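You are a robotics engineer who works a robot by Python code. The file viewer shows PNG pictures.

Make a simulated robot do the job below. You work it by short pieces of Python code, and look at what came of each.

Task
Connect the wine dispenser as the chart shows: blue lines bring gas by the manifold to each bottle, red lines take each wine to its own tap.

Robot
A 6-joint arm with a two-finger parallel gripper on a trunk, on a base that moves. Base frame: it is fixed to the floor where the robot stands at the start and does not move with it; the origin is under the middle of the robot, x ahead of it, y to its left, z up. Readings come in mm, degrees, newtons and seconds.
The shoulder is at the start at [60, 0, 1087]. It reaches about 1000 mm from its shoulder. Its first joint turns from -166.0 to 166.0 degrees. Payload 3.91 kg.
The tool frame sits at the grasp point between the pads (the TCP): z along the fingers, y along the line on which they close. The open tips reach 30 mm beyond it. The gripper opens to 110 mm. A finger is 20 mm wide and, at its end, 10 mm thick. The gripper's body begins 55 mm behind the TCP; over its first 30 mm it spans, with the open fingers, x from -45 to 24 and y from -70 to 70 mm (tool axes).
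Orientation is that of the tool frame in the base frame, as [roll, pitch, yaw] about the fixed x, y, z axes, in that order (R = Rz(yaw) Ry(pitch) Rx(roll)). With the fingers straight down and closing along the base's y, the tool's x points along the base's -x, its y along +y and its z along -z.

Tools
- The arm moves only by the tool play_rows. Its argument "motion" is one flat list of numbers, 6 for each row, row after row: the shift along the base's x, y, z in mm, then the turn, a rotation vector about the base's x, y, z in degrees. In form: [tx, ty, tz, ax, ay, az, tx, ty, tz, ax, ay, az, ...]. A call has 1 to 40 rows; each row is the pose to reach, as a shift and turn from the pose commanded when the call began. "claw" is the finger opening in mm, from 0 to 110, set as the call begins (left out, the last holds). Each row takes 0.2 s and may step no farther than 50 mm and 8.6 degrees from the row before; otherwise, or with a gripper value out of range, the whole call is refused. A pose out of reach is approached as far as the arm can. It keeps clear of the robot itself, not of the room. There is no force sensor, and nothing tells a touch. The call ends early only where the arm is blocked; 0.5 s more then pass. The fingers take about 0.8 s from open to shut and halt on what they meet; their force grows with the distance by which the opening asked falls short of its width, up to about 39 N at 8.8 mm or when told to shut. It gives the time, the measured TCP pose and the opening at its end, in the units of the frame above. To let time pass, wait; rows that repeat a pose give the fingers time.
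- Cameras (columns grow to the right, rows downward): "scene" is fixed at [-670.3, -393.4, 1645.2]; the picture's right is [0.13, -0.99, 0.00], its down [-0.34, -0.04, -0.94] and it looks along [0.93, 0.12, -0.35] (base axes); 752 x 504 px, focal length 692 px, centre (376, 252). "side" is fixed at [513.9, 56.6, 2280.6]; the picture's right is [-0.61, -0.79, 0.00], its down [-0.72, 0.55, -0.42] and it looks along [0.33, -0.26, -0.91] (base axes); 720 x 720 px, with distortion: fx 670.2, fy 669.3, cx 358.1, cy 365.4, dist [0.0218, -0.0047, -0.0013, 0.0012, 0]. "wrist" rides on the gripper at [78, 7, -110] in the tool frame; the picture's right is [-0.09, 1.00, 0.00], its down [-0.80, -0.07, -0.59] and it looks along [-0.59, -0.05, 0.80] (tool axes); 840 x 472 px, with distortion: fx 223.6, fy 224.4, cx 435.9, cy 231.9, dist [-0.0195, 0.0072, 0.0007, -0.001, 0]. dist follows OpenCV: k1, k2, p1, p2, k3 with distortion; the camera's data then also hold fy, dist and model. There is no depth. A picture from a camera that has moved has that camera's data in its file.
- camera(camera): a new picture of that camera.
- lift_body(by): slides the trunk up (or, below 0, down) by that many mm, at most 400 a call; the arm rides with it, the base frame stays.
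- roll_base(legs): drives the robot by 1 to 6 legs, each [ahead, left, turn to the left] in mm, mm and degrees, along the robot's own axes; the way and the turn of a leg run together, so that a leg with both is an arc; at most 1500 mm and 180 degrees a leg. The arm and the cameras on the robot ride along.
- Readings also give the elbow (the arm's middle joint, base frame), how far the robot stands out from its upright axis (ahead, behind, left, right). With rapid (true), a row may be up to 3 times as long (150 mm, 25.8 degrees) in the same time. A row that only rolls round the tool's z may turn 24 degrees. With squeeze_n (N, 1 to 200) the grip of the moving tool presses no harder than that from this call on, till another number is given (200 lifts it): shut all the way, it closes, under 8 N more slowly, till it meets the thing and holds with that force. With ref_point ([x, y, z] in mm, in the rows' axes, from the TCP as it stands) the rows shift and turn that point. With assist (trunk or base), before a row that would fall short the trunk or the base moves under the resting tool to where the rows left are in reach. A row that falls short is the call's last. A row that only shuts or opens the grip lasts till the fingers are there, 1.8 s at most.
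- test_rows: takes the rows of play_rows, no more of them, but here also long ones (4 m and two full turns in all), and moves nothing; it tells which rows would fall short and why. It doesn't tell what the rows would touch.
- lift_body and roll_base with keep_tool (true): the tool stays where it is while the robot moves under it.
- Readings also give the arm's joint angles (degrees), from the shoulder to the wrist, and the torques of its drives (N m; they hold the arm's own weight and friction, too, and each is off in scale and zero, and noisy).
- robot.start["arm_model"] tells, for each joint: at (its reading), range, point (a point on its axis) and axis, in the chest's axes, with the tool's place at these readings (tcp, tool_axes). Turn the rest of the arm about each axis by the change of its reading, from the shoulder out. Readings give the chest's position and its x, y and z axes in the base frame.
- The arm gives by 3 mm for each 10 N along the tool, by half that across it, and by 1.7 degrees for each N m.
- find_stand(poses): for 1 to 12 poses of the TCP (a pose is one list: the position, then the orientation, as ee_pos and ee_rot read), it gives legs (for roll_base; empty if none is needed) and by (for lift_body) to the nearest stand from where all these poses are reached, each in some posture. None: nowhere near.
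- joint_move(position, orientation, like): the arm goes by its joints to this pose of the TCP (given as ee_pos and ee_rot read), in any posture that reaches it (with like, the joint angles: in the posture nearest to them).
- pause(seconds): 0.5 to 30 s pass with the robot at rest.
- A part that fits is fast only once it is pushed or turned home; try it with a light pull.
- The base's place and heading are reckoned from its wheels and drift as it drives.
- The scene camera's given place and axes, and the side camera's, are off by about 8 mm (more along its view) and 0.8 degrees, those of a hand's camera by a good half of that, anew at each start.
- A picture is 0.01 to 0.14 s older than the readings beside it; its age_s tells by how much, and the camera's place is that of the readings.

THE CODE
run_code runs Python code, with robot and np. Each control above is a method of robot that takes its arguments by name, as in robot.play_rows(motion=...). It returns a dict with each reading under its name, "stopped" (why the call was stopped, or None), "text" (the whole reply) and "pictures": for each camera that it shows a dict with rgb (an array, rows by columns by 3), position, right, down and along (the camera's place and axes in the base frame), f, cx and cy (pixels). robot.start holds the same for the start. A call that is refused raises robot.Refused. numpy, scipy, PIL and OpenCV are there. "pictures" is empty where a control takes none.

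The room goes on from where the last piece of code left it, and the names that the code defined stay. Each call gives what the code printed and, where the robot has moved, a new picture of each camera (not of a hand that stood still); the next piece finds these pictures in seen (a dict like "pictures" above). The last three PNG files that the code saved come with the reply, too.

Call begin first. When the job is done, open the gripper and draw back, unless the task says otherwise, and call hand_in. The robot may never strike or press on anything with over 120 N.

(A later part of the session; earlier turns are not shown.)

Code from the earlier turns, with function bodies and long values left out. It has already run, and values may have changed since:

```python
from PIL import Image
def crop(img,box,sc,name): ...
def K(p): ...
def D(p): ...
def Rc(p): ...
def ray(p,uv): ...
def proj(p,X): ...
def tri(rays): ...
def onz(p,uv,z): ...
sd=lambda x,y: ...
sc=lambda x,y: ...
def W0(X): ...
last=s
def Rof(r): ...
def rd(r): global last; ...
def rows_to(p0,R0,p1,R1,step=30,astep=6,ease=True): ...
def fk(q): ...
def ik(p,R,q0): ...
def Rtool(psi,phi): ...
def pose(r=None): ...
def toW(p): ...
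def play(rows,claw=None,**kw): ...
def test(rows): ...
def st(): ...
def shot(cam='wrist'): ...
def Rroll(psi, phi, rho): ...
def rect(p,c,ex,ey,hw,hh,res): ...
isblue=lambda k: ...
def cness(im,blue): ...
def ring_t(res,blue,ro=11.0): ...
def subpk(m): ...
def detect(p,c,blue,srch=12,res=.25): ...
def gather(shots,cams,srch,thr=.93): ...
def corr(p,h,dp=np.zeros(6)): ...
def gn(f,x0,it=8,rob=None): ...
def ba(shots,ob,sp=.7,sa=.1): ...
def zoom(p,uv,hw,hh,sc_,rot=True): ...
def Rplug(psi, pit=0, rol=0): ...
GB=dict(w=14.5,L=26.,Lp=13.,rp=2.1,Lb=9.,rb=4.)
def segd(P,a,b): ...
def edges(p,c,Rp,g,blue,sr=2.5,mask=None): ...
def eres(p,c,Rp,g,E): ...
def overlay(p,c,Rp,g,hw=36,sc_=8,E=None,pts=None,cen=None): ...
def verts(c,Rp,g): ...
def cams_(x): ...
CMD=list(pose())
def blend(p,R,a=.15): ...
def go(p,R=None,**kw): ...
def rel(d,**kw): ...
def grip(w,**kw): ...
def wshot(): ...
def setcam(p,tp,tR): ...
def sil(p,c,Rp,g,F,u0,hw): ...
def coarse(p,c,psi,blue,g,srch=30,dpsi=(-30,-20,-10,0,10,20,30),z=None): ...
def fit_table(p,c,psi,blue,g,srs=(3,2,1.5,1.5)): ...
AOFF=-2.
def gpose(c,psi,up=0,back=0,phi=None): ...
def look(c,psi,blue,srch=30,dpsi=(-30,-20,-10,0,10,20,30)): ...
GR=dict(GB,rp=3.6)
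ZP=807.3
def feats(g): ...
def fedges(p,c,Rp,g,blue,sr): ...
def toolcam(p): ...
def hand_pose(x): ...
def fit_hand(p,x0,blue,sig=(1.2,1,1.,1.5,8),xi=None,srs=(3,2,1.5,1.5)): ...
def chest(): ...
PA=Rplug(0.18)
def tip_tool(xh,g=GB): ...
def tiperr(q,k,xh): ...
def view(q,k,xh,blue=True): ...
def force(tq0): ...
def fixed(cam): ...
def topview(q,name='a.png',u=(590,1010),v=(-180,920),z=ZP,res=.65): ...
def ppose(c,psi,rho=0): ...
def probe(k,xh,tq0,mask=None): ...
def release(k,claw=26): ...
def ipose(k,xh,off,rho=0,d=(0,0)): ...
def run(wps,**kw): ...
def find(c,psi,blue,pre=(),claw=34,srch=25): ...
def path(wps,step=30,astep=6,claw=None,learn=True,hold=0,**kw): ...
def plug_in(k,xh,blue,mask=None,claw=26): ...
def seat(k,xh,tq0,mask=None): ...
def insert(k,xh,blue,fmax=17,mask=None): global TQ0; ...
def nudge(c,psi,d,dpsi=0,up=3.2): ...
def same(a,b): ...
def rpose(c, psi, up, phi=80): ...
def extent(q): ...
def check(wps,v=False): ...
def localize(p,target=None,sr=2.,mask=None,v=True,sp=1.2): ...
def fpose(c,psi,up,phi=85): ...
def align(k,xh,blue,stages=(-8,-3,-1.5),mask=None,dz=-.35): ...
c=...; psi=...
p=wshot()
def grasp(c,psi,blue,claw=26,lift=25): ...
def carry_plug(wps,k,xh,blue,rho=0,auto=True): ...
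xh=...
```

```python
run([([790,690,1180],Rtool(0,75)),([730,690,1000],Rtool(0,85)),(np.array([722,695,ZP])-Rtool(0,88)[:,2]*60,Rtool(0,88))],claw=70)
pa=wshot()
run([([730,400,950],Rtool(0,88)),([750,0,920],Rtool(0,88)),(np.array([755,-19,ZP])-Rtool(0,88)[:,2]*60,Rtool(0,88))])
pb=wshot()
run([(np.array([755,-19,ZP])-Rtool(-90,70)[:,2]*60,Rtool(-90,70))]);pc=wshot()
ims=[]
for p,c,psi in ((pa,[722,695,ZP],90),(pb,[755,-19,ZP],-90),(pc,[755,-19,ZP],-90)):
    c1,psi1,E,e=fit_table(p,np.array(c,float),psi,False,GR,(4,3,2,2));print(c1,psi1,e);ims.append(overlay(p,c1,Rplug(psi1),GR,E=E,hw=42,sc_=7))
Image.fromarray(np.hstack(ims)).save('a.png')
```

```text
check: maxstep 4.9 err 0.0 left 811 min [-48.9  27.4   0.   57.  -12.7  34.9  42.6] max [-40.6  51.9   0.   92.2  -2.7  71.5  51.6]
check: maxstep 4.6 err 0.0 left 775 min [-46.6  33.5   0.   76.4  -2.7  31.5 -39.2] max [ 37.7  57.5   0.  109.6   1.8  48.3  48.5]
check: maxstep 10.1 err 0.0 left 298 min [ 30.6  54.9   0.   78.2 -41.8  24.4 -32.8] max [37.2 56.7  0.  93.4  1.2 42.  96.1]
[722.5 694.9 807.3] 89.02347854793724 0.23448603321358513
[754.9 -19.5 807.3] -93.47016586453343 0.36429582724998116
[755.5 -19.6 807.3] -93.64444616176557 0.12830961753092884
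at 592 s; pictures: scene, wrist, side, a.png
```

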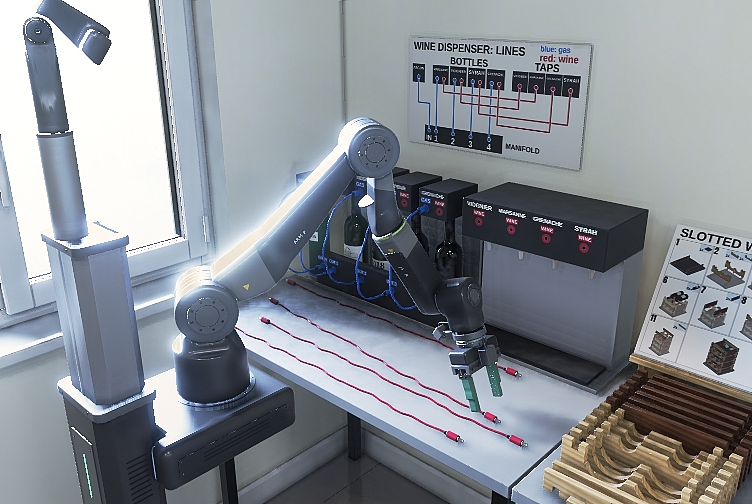

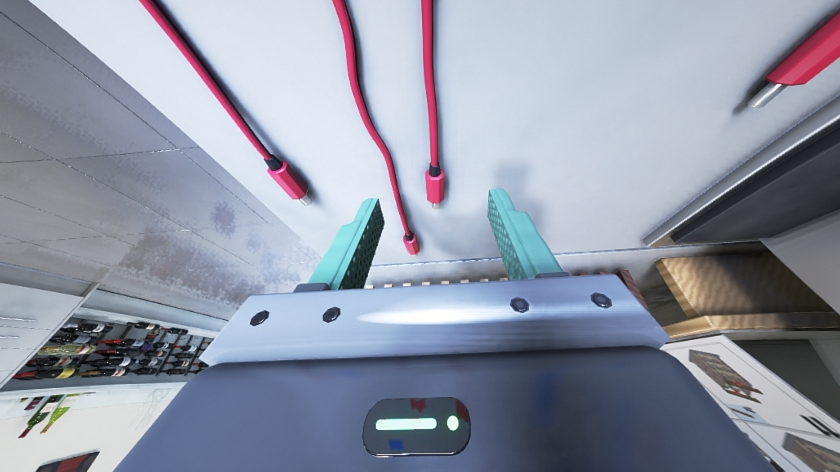

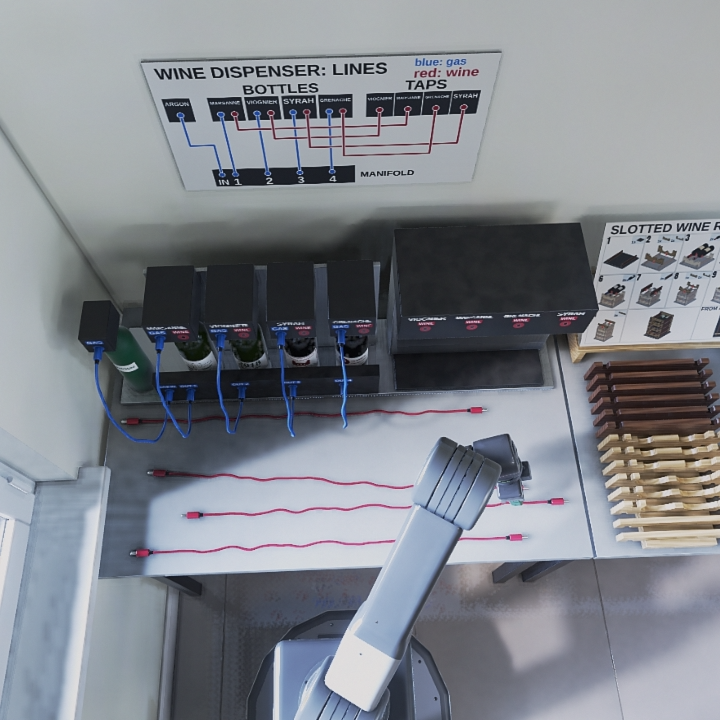

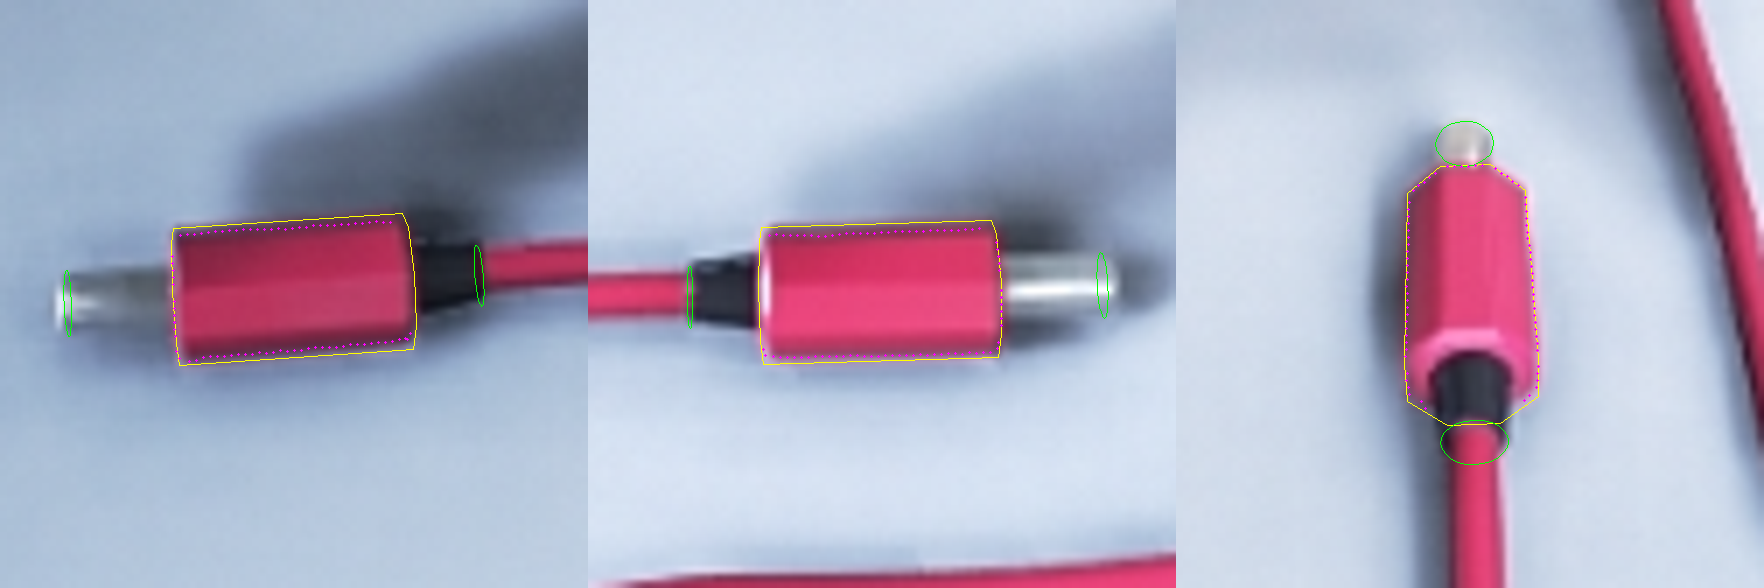

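```python
GR=dict(GB,rp=3.6,Lp=13.7)
def plug_in(k,xh,blue,mask=None,claw=26):
    e=align(k,xh,blue,mask=mask,stages=(-8,-3,-1.5) if blue else (-10,-5,-3.2));ok=insert(k,xh,blue,mask=mask);print(k,ok)
    if ok: release(k,claw)
    return ok
def insert(k,xh,blue,fmax=17,mask=None):
    global TQ0
    TQ0=tq0=np.array(last['joint torques']);log=[]
    for i in range(16):
        rel(PA@np.array([2.5,0,0]),step=3,learn=False);q,e,F=probe(k,xh,tq0,mask);log.append((round(float(e[0]),1),round(float(F[0]),1)))
        if e[0]<(1.8 if blue else .1) and F[0]>6: print('missed',log,e,F);rel(PA@np.array([-8,0,0]),step=4,learn=False);return False
        if F[0]>fmax: break
    print('depth,force',log,'e',e,'F',F)
    Image.fromarray(view(q,k,xh,blue)).save('in.png')
    if e[0]<10.3 or e[0]-log[-2][0]>.5: print('NOT HOME');return False
    return seat(k,xh,tq0,mask)
c=np.array([943.3,49.7,ZP])
run([gpose(np.array([860,50,ZP]),-84,up=25),gpose(c,-84,up=14)],claw=30)
c,psi,im,p=look(c,-90,False,10,(-5,0,5));Image.fromarray(im).save('f.png');st()
```

```text
check: maxstep 6.4 err 0.0 left 347 min [ 16.9  56.4   0.   64.  -40.   27.6  86. ] max [ 28.3  67.6   0.   91.4 -27.3  43.6  95.3]
plug [943.1  50.  807.3] -90.4 score 0.71 n 79 rms 0.11 meas-cmd [0.1 1.8 0.4]
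p [942.7  64.3 848.5] z [  4. -34. -94.] gap 29.7 q [16.9, 67.5, 0.0, 64.3, -27.0, 43.3, 85.9] t 594.9
at 595 s; pictures: scene, wrist, side, f.png
```

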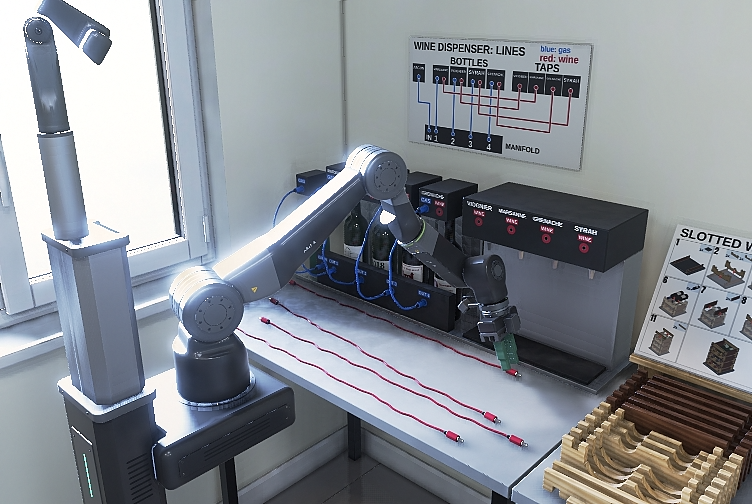

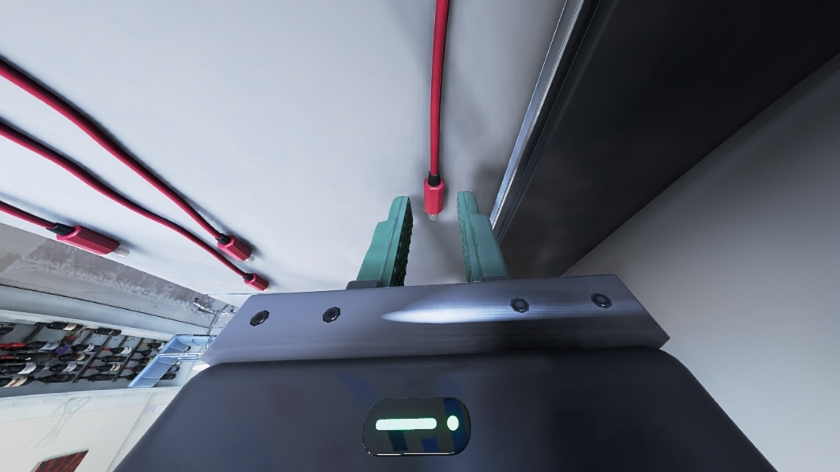

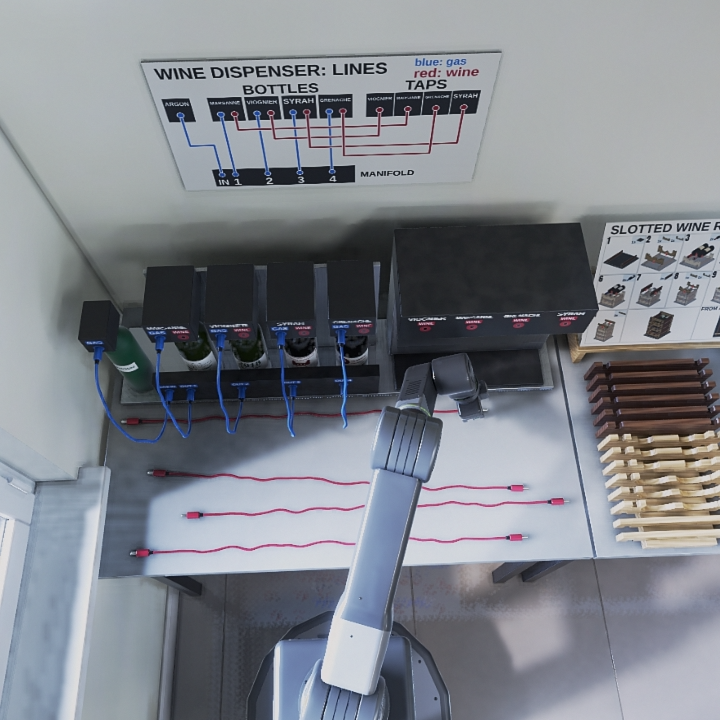

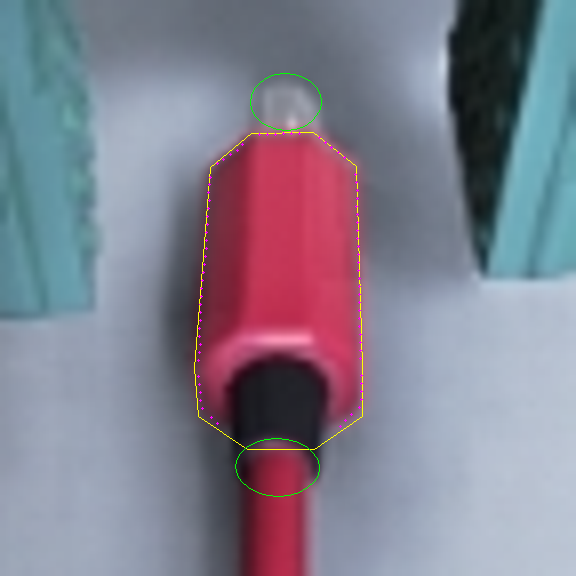

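```python
xh=grasp(c,-86,False,lift=15)
run([ppose([880,0,835],-90),ppose([820,-130,870],-90),ppose([780,-150,1000],-80),ppose([760,-160,1150],-60)],step=20)
topview(fixed('side'));print(last['finger_gap'])
```

```text
touch [(-1.5, 0.6), (-2.5, -2.1), (-3.5, -2.9), (-4.5, -5.1)] -3.2
hand [2.22, -0.29, 2.2, -4.21, -0.26] n 33 rms 0.17 {'f': 0.02, 't': -0.07, 'b': 0.04, 'c': 0.1}
gap 13.2 12.5 12.5 dz 0.4
hand [2.18, -0.38, 1.87, -0.25, -0.36] n 33 rms 0.19 {'f': -0.01, 't': 0.05, 'b': -0.06, 'c': -0.0}
check: maxstep 5.5 err 0.0 left 338 min [ 18.9  40.    0.   55.4 -28.8  40.7  16.4] max [44.8 66.4  0.  70.9 -5.6 65.2 88. ]
12.5
at 613 s; pictures: scene, wrist, side, g.png, a.png
```

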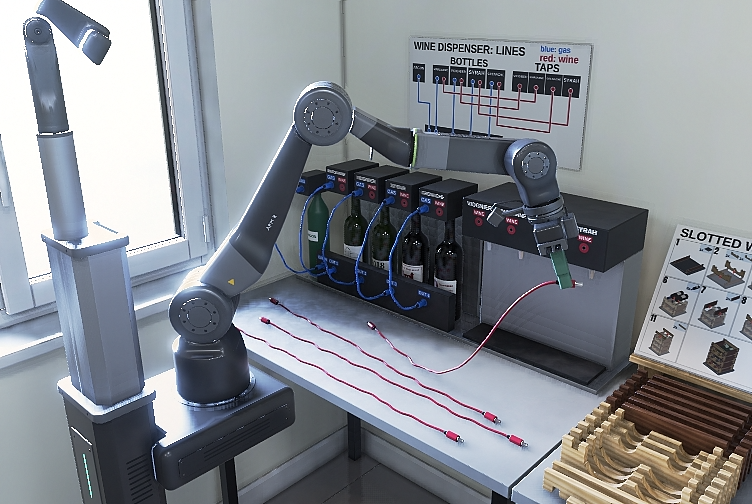

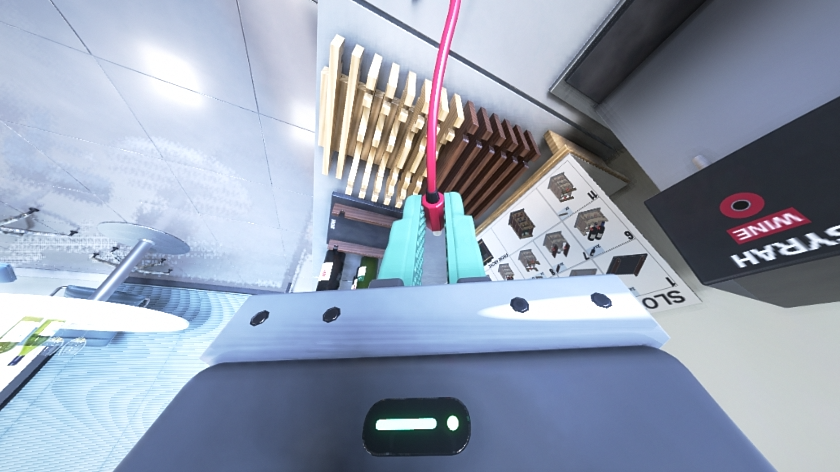

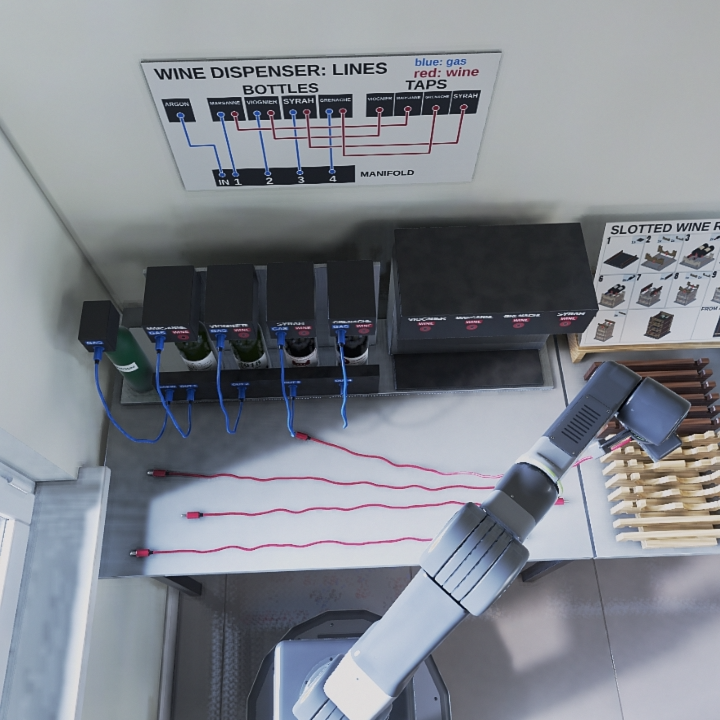

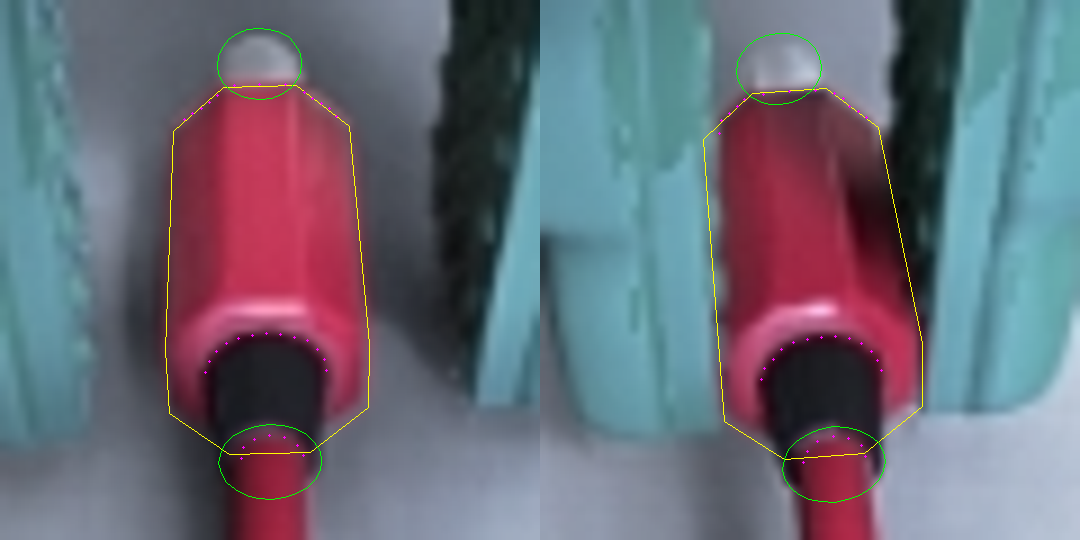

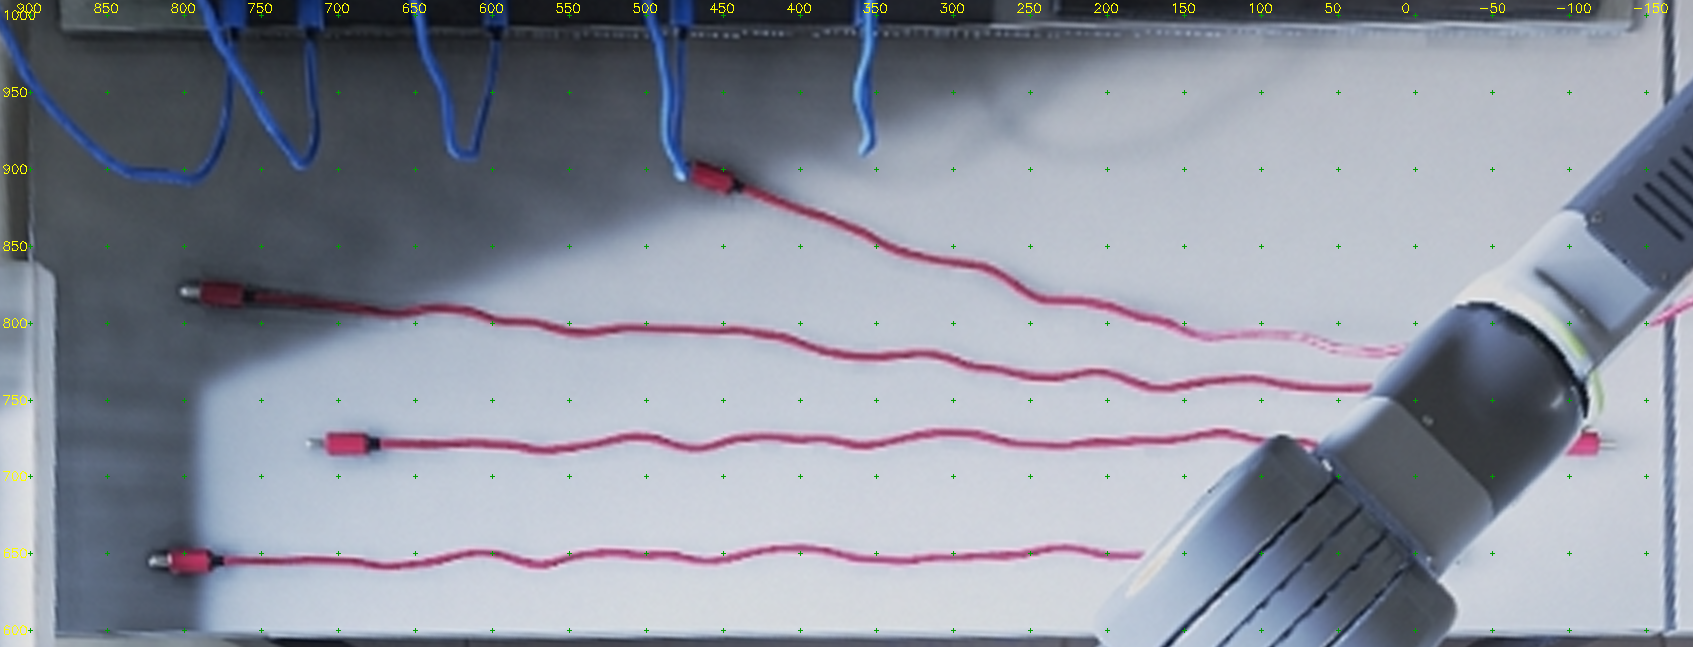

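```python
run([ppose([720,-245,1270],-50)],step=18)
im1=topview(fixed('side'),None,v=(-180,500),res=.8)
run([ppose([800,-170,1230],-25),ppose([890,-90,1160],0)],step=18)
xh2,ok=carry_plug([],'t4',xh,False,auto=False)
im2=topview(fixed('side'),None,v=(-180,500),res=.8);Image.fromarray(np.hstack([im1,im2])).save('b.png')
```

```text
check: maxstep 7.8 err 0.0 left 294 min [46.2 40.1  0.  22.  -4.4 68.7 -3.9] max [53.9 47.5  0.  51.5  1.4 90.4 12.7]
check: maxstep 3.6 err 0.0 left 285 min [ 39.   44.7   0.   25.1   2.6  79.9 -39.9] max [52.5 48.   0.  36.6 12.6 88.6 -7.4]
check: maxstep 2.1 err 0.0 left 285 min [ 35.2  49.6   0.   31.1  11.8  79.1 -38.7] max [ 37.8  53.3   0.   35.   12.4  79.4 -36.3]
gap 12.5
hand [2.43, -0.15, 2.06, -0.68, 0.27] n 33 rms 0.2 {'f': -0.02, 't': 0.05, 'b': -0.06, 'c': -0.02}
at 621 s; pictures: scene, wrist, side, a.png, b.png
```

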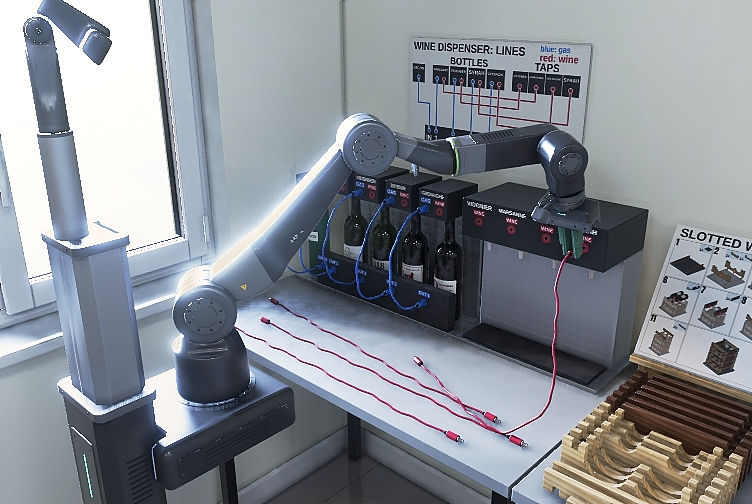

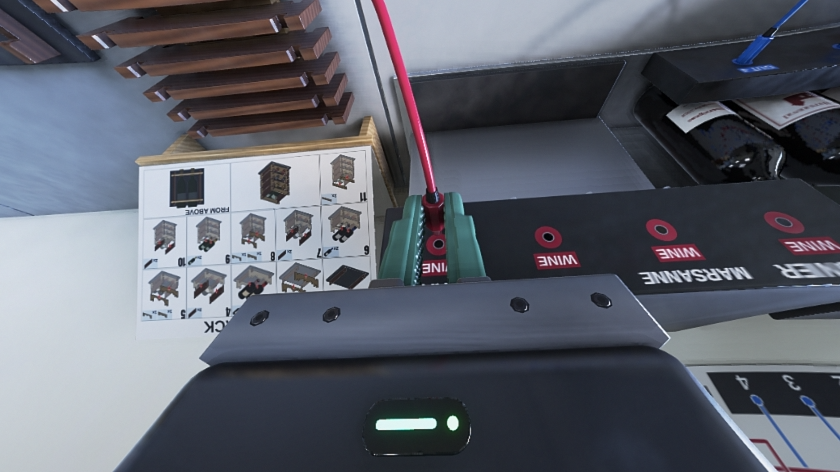

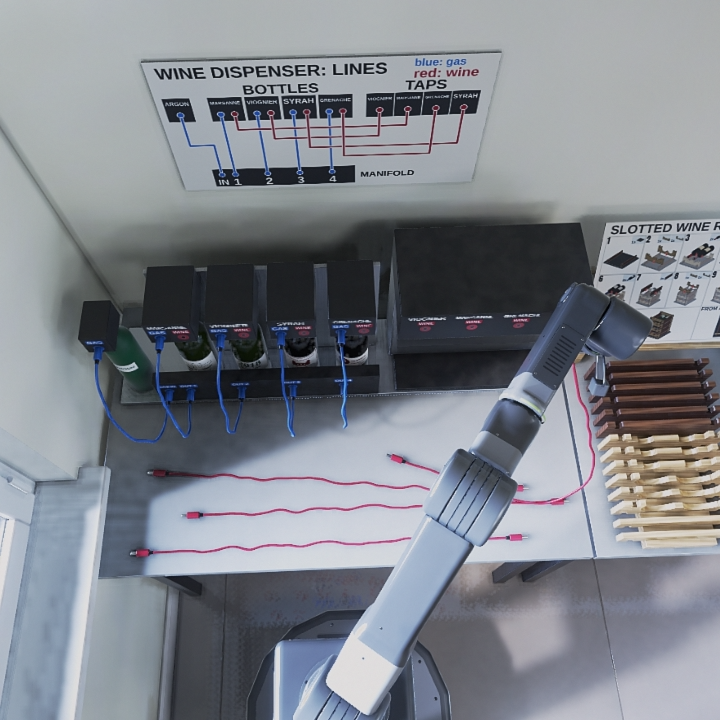

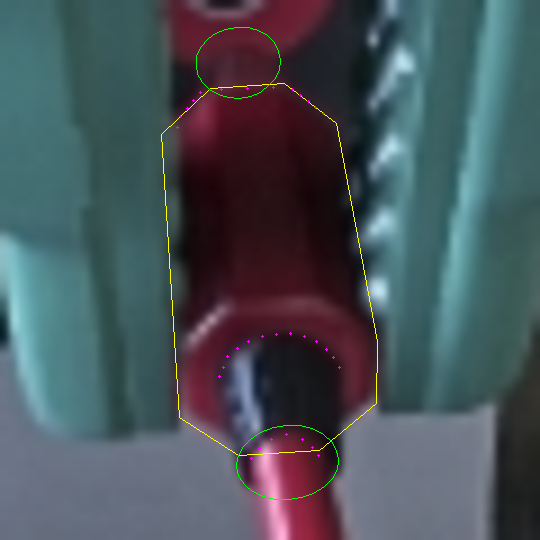

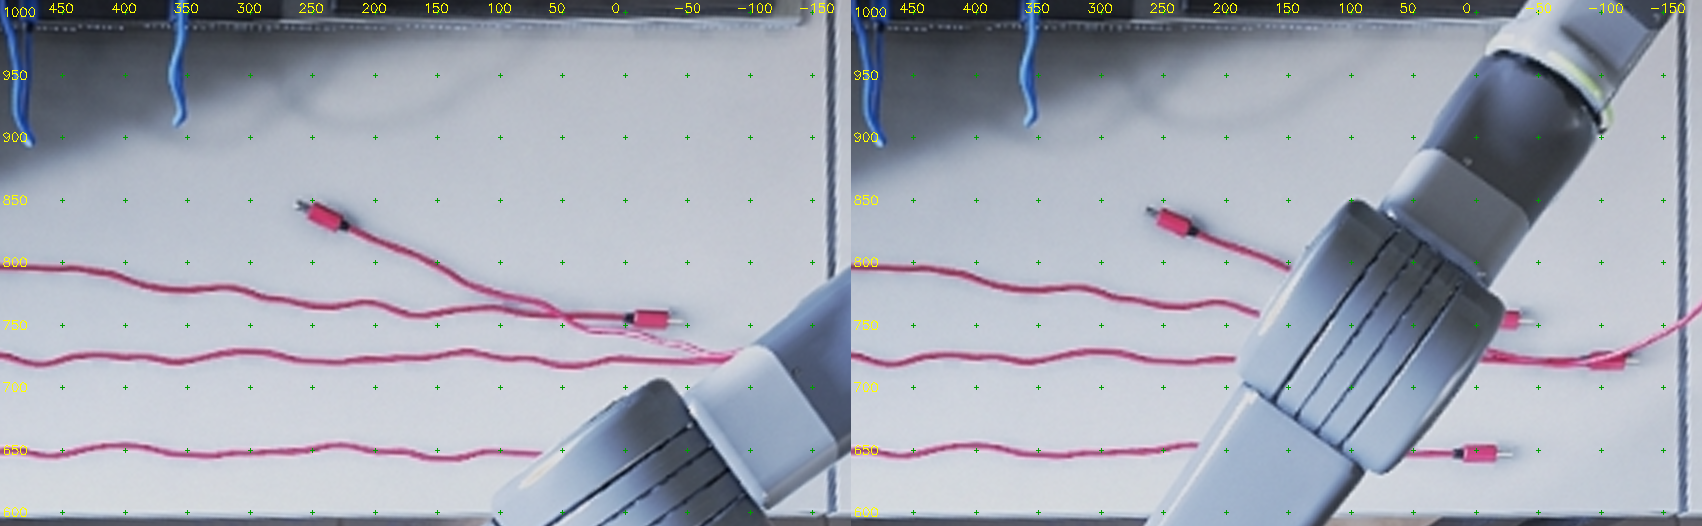

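```python
xh=(xh+xh2)/2
ok=plug_in('t4',xh,False)
```

```text
loc [-0.93, 0.39, 0.86, -0.02, -0.05, 0.1] {'t1': (25, 0.05, 0.14), 't2': (36, 0.02, 0.25), 't3': (36, 0.02, 0.23), 't4': (9, -0.02, 0.11)}
align [-19.9   0.4   1.6] [-9.4 -0.2  0.2] [-5.3 -0.2 -0.1] [-2.8  0.1  0. ]
depth,force [(-0.7, 0.2), (0.5, 0.0), (2.2, 1.9), (3.5, 3.9), (6.2, 4.0), (7.1, 7.2), (7.9, 9.9), (11.6, 8.1), (11.5, 11.6), (11.6, 16.2), (11.4, 20.3)] e [11.4 -1.   0.3] F [20.3 -0.   5.2]
pull [11.7 -0.8  0.1] [-6.6  2.2 -1. ]
reseat [11.8 -0.8  0.1] [14.   0.1  4.1]
t4 True
at 644 s; pictures: scene, wrist, side, al.png, in.png
```

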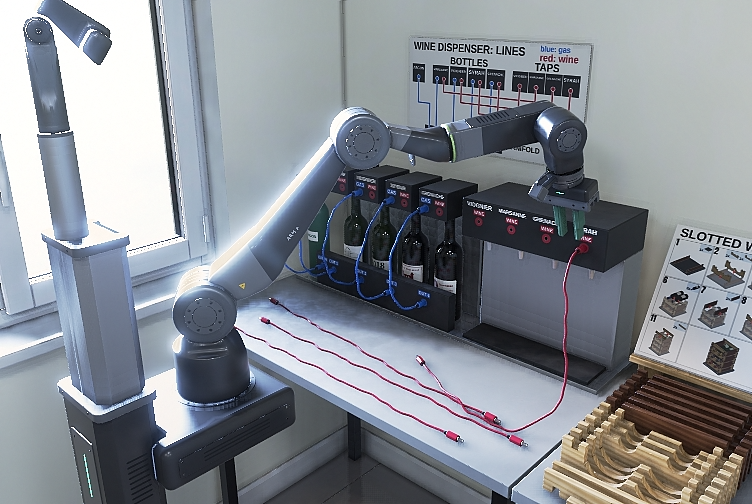

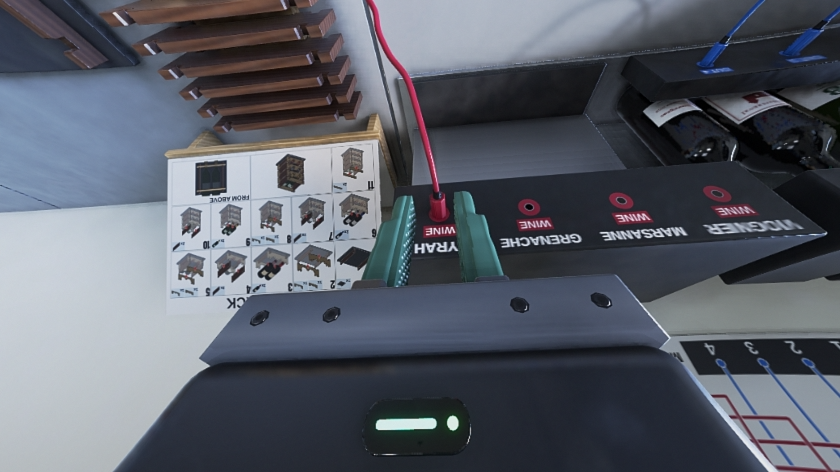

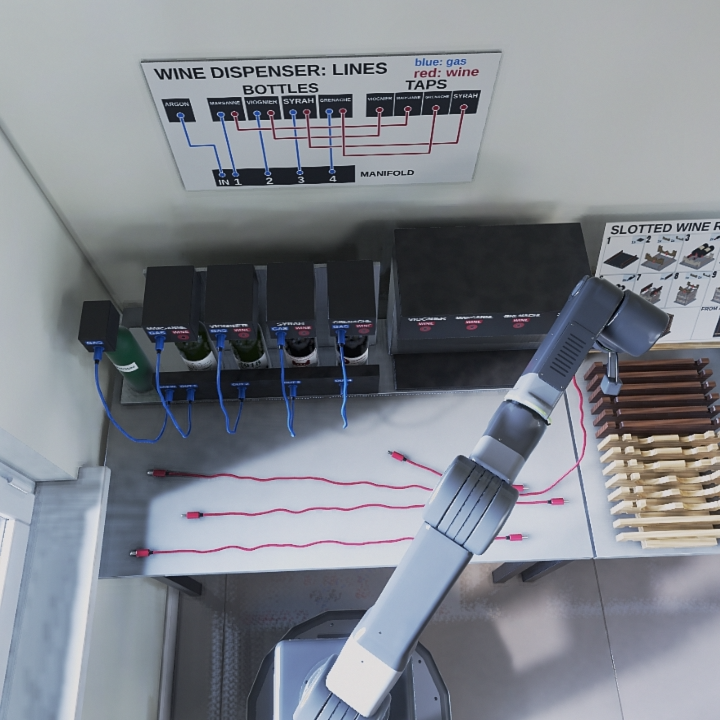

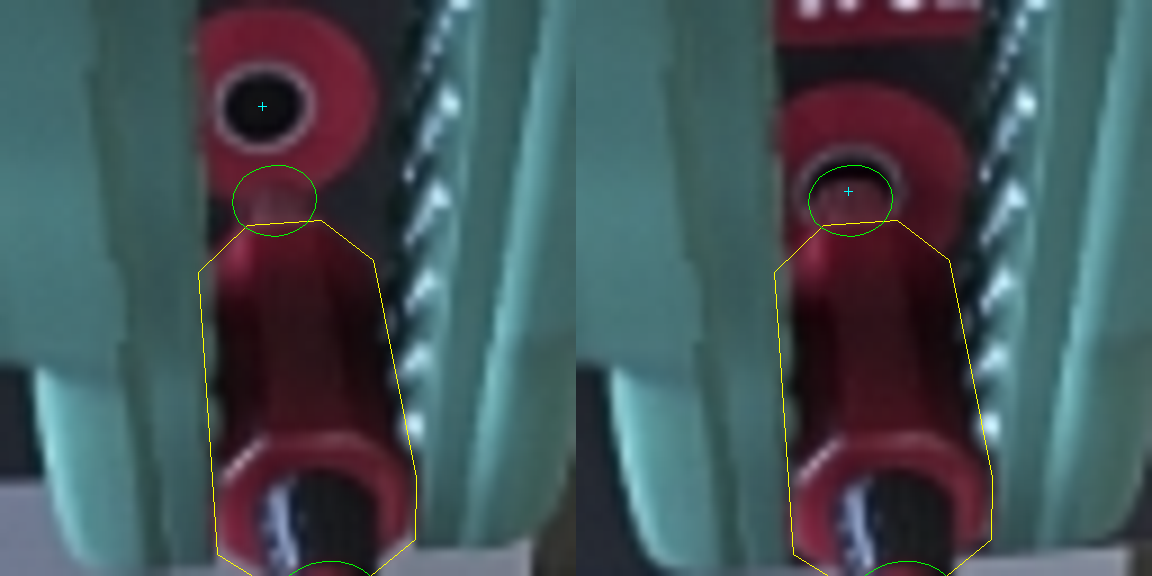

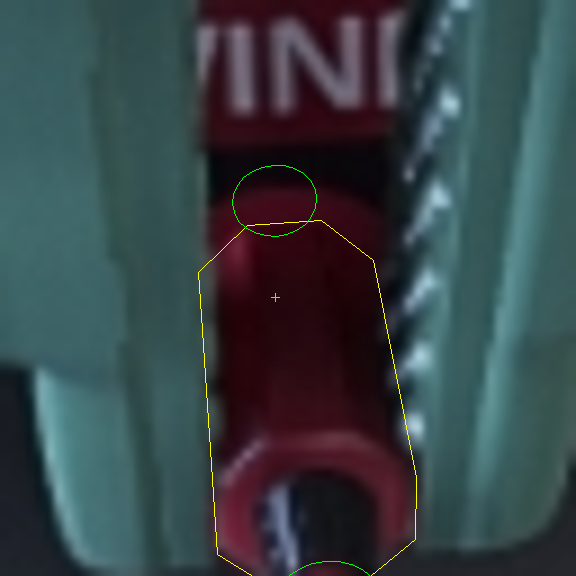

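```python
run([([830,60,1200],Rtool(10,72)),([780,250,1100],Rtool(50,75))])
topview(fixed('side'),'b.png',v=(-180,500),res=.7)
c,psi,good=find([840,240],62,False)
```

```text
check: maxstep 8.0 err 0.0 left 426 min [ 13.6  22.9   0.   36.   11.9  60.9 -70.7] max [ 35.3  46.6   0.   90.2  15.3  81.4 -37.7]
check: maxstep 4.1 err 0.0 left 420 min [  14.3   26.2    0.    84.7   16.9   43.7 -102.3] max [ 18.6  52.1   0.   90.9  29.1  57.7 -74.4]
plug [838.6 239.8 807.3] 62.0 score 0.61 n 67 rms 0.1 meas-cmd [-0.6  0.3  0.3]
plug [838.5 240.1 807.3] 63.1 score 0.48 n 71 rms 0.08 meas-cmd [-0.1  0.9 -0.9]
at 652 s; pictures: scene, wrist, side, b.png, f.png
```

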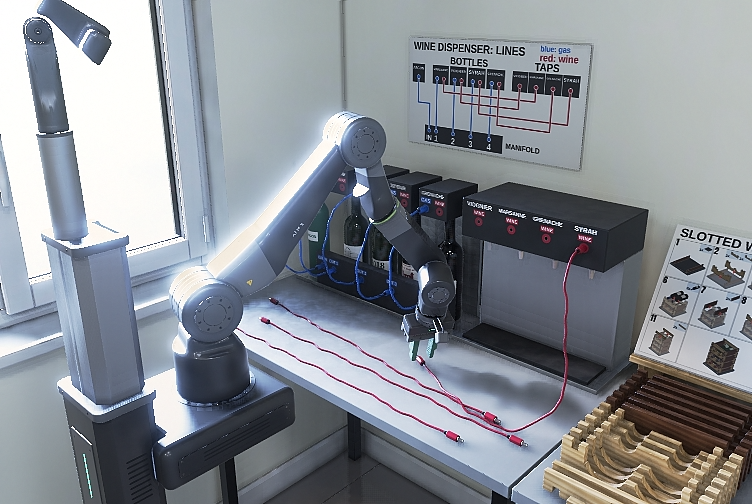

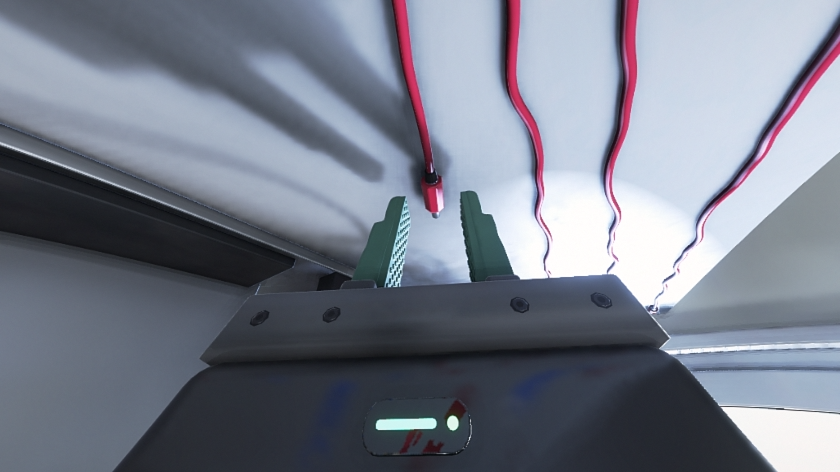

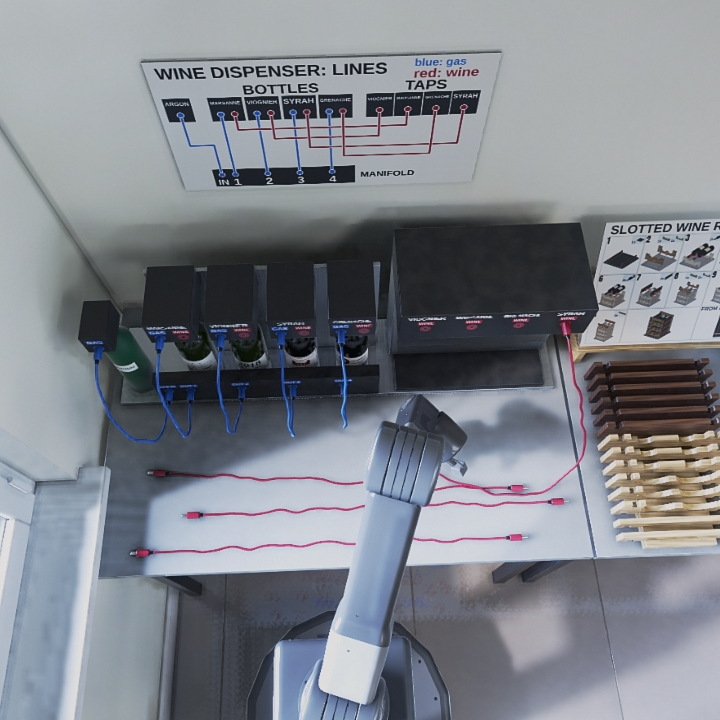

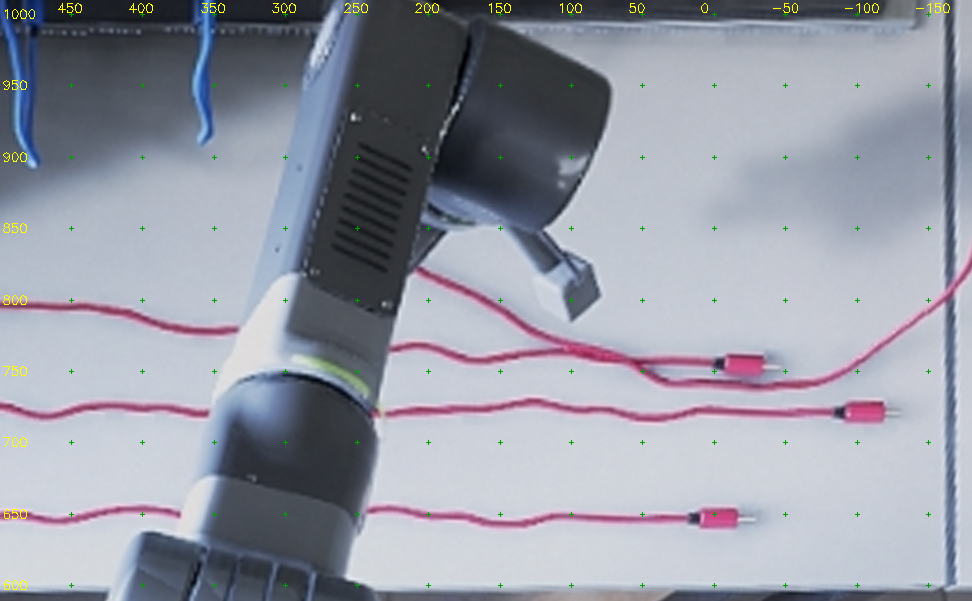

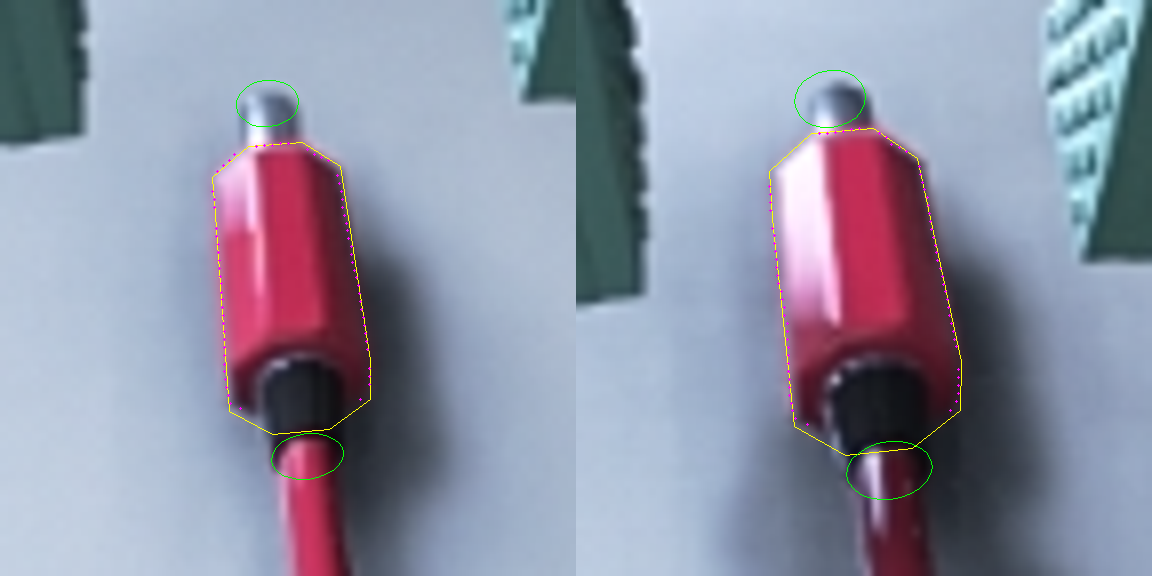

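```python
xh=grasp(c,62,False)
xh,ok=carry_plug([ppose([815,260,920],55),ppose([790,350,1060],30),ppose([830,425,1135],5),ppose([890,429,1140],0)],'w3',xh,False)
```

```text
touch [(-1.5, -0.1), (-2.5, -0.0), (-3.5, -3.2)] -2.7
hand [3.24, -0.75, 2.24, 0.89, -0.55] n 26 rms 0.1 {'f': 0.01, 't': -0.04, 'b': 0.03, 'c': 0.12}
gap 12.9 12.6 12.6 dz -0.1
hand [3.19, 0.15, 2.21, 0.55, -0.47] n 29 rms 0.14 {'f': -0.01, 't': -0.08, 'b': 0.04, 'c': 0.16}
check: maxstep 10.9 err 0.0 left 546 min [ -15.9   16.2    0.    73.8   -6.3   41.7 -100.4] max [ 17.2  51.2   0.  100.3  30.1  56.2  17.7]
gap 0.0
Traceback (most recent call last):
  File "code62", line 3, in <module>
    xh,ok=carry_plug([ppose([815,260,920],55),ppose([790,350,1060],30),ppose([830,425,1135],5),ppose([890,429,1140],0)],'w3',xh,False)
          ~~~~~~~~~~^^^^^^^^^^^^^^^^^^^^^^^^^^^^^^^^^^^^^^^^^^^^^^^^^^^^^^^^^^^^^^^^^^^^^^^^^^^^^^^^^^^^^^^^^^^^^^^^^^^^^^^^^^^^^^^^^^
  File "code55", line 4, in carry_plug
    if last['finger_gap']<11: raise RuntimeError('lost')
                              ^^^^^^^^^^^^^^^^^^^^^^^^^^
RuntimeError: lost
at 667 s; pictures: scene, wrist, side, g.png
```

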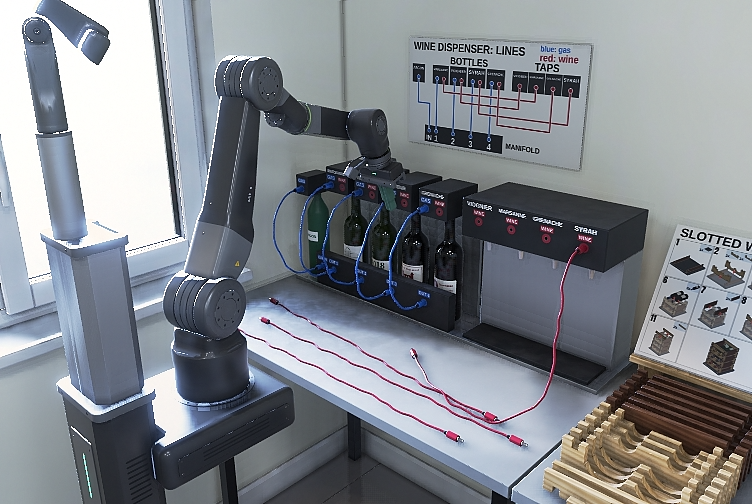

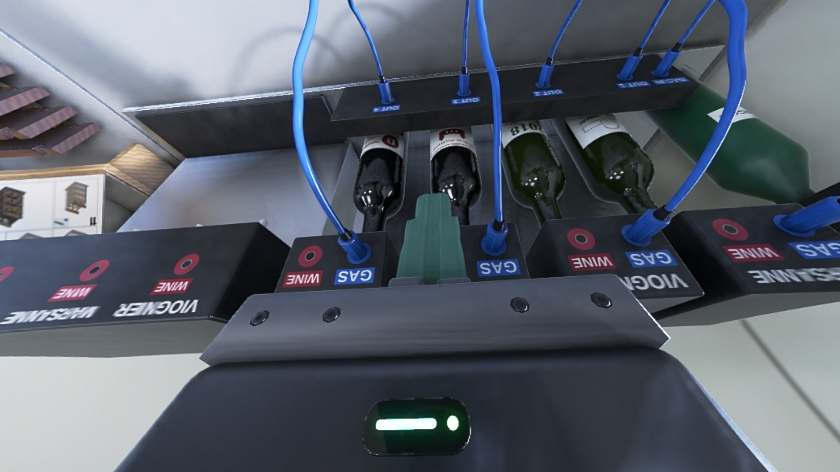

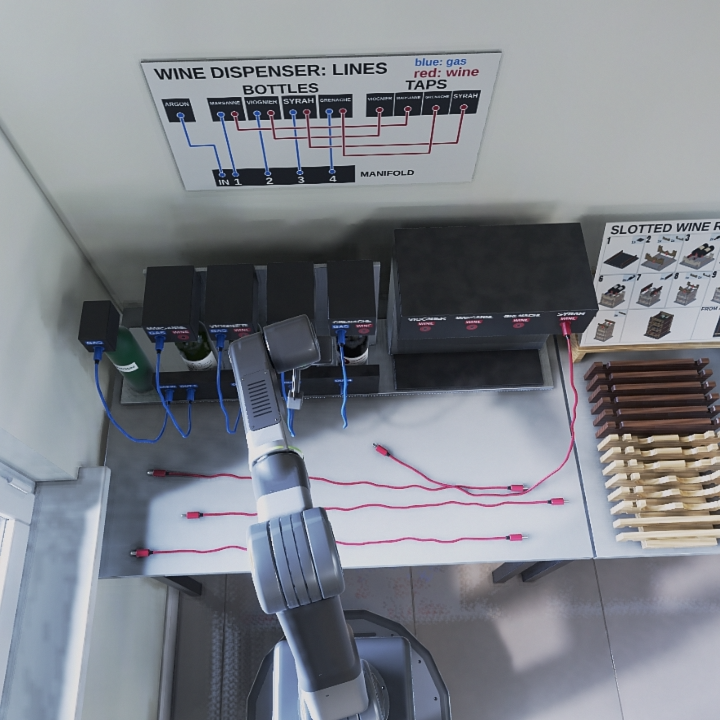

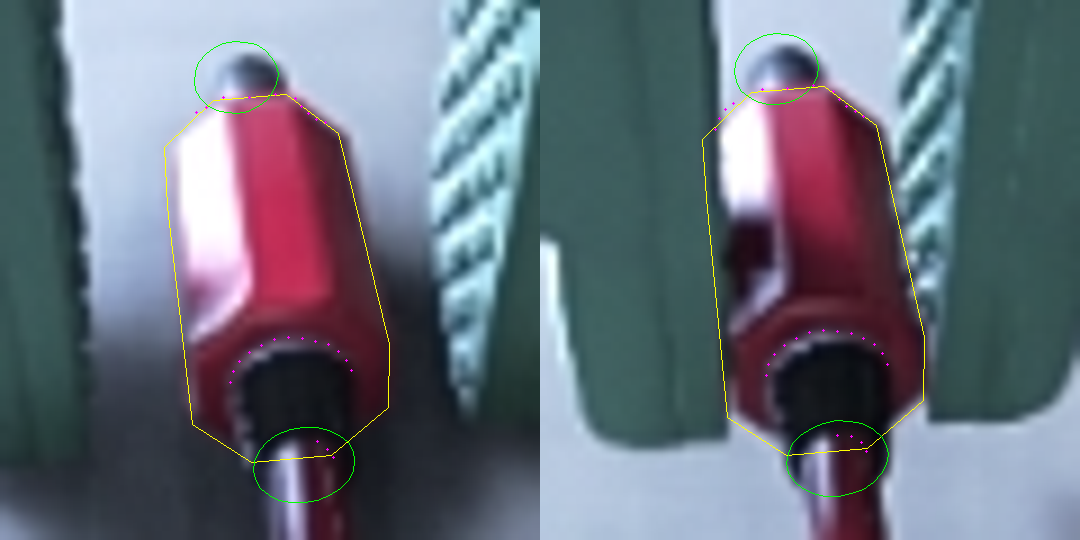

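```python
run([([850,420,1190],Rtool(0,70)),([760,330,1150],Rtool(30,75)),([720,420,1100],Rtool(30,75))],claw=34)
topview(fixed('side'),'b.png',v=(-180,500),res=.6)
```

```text
check: maxstep 8.7 err 0.0 left 542 min [-14.8  10.8   0.   77.8  -5.9  47.1 -35. ] max [  1.   26.5   0.  107.7   8.9  59.1  16.8]
at 671 s; pictures: scene, wrist, side, b.png
```

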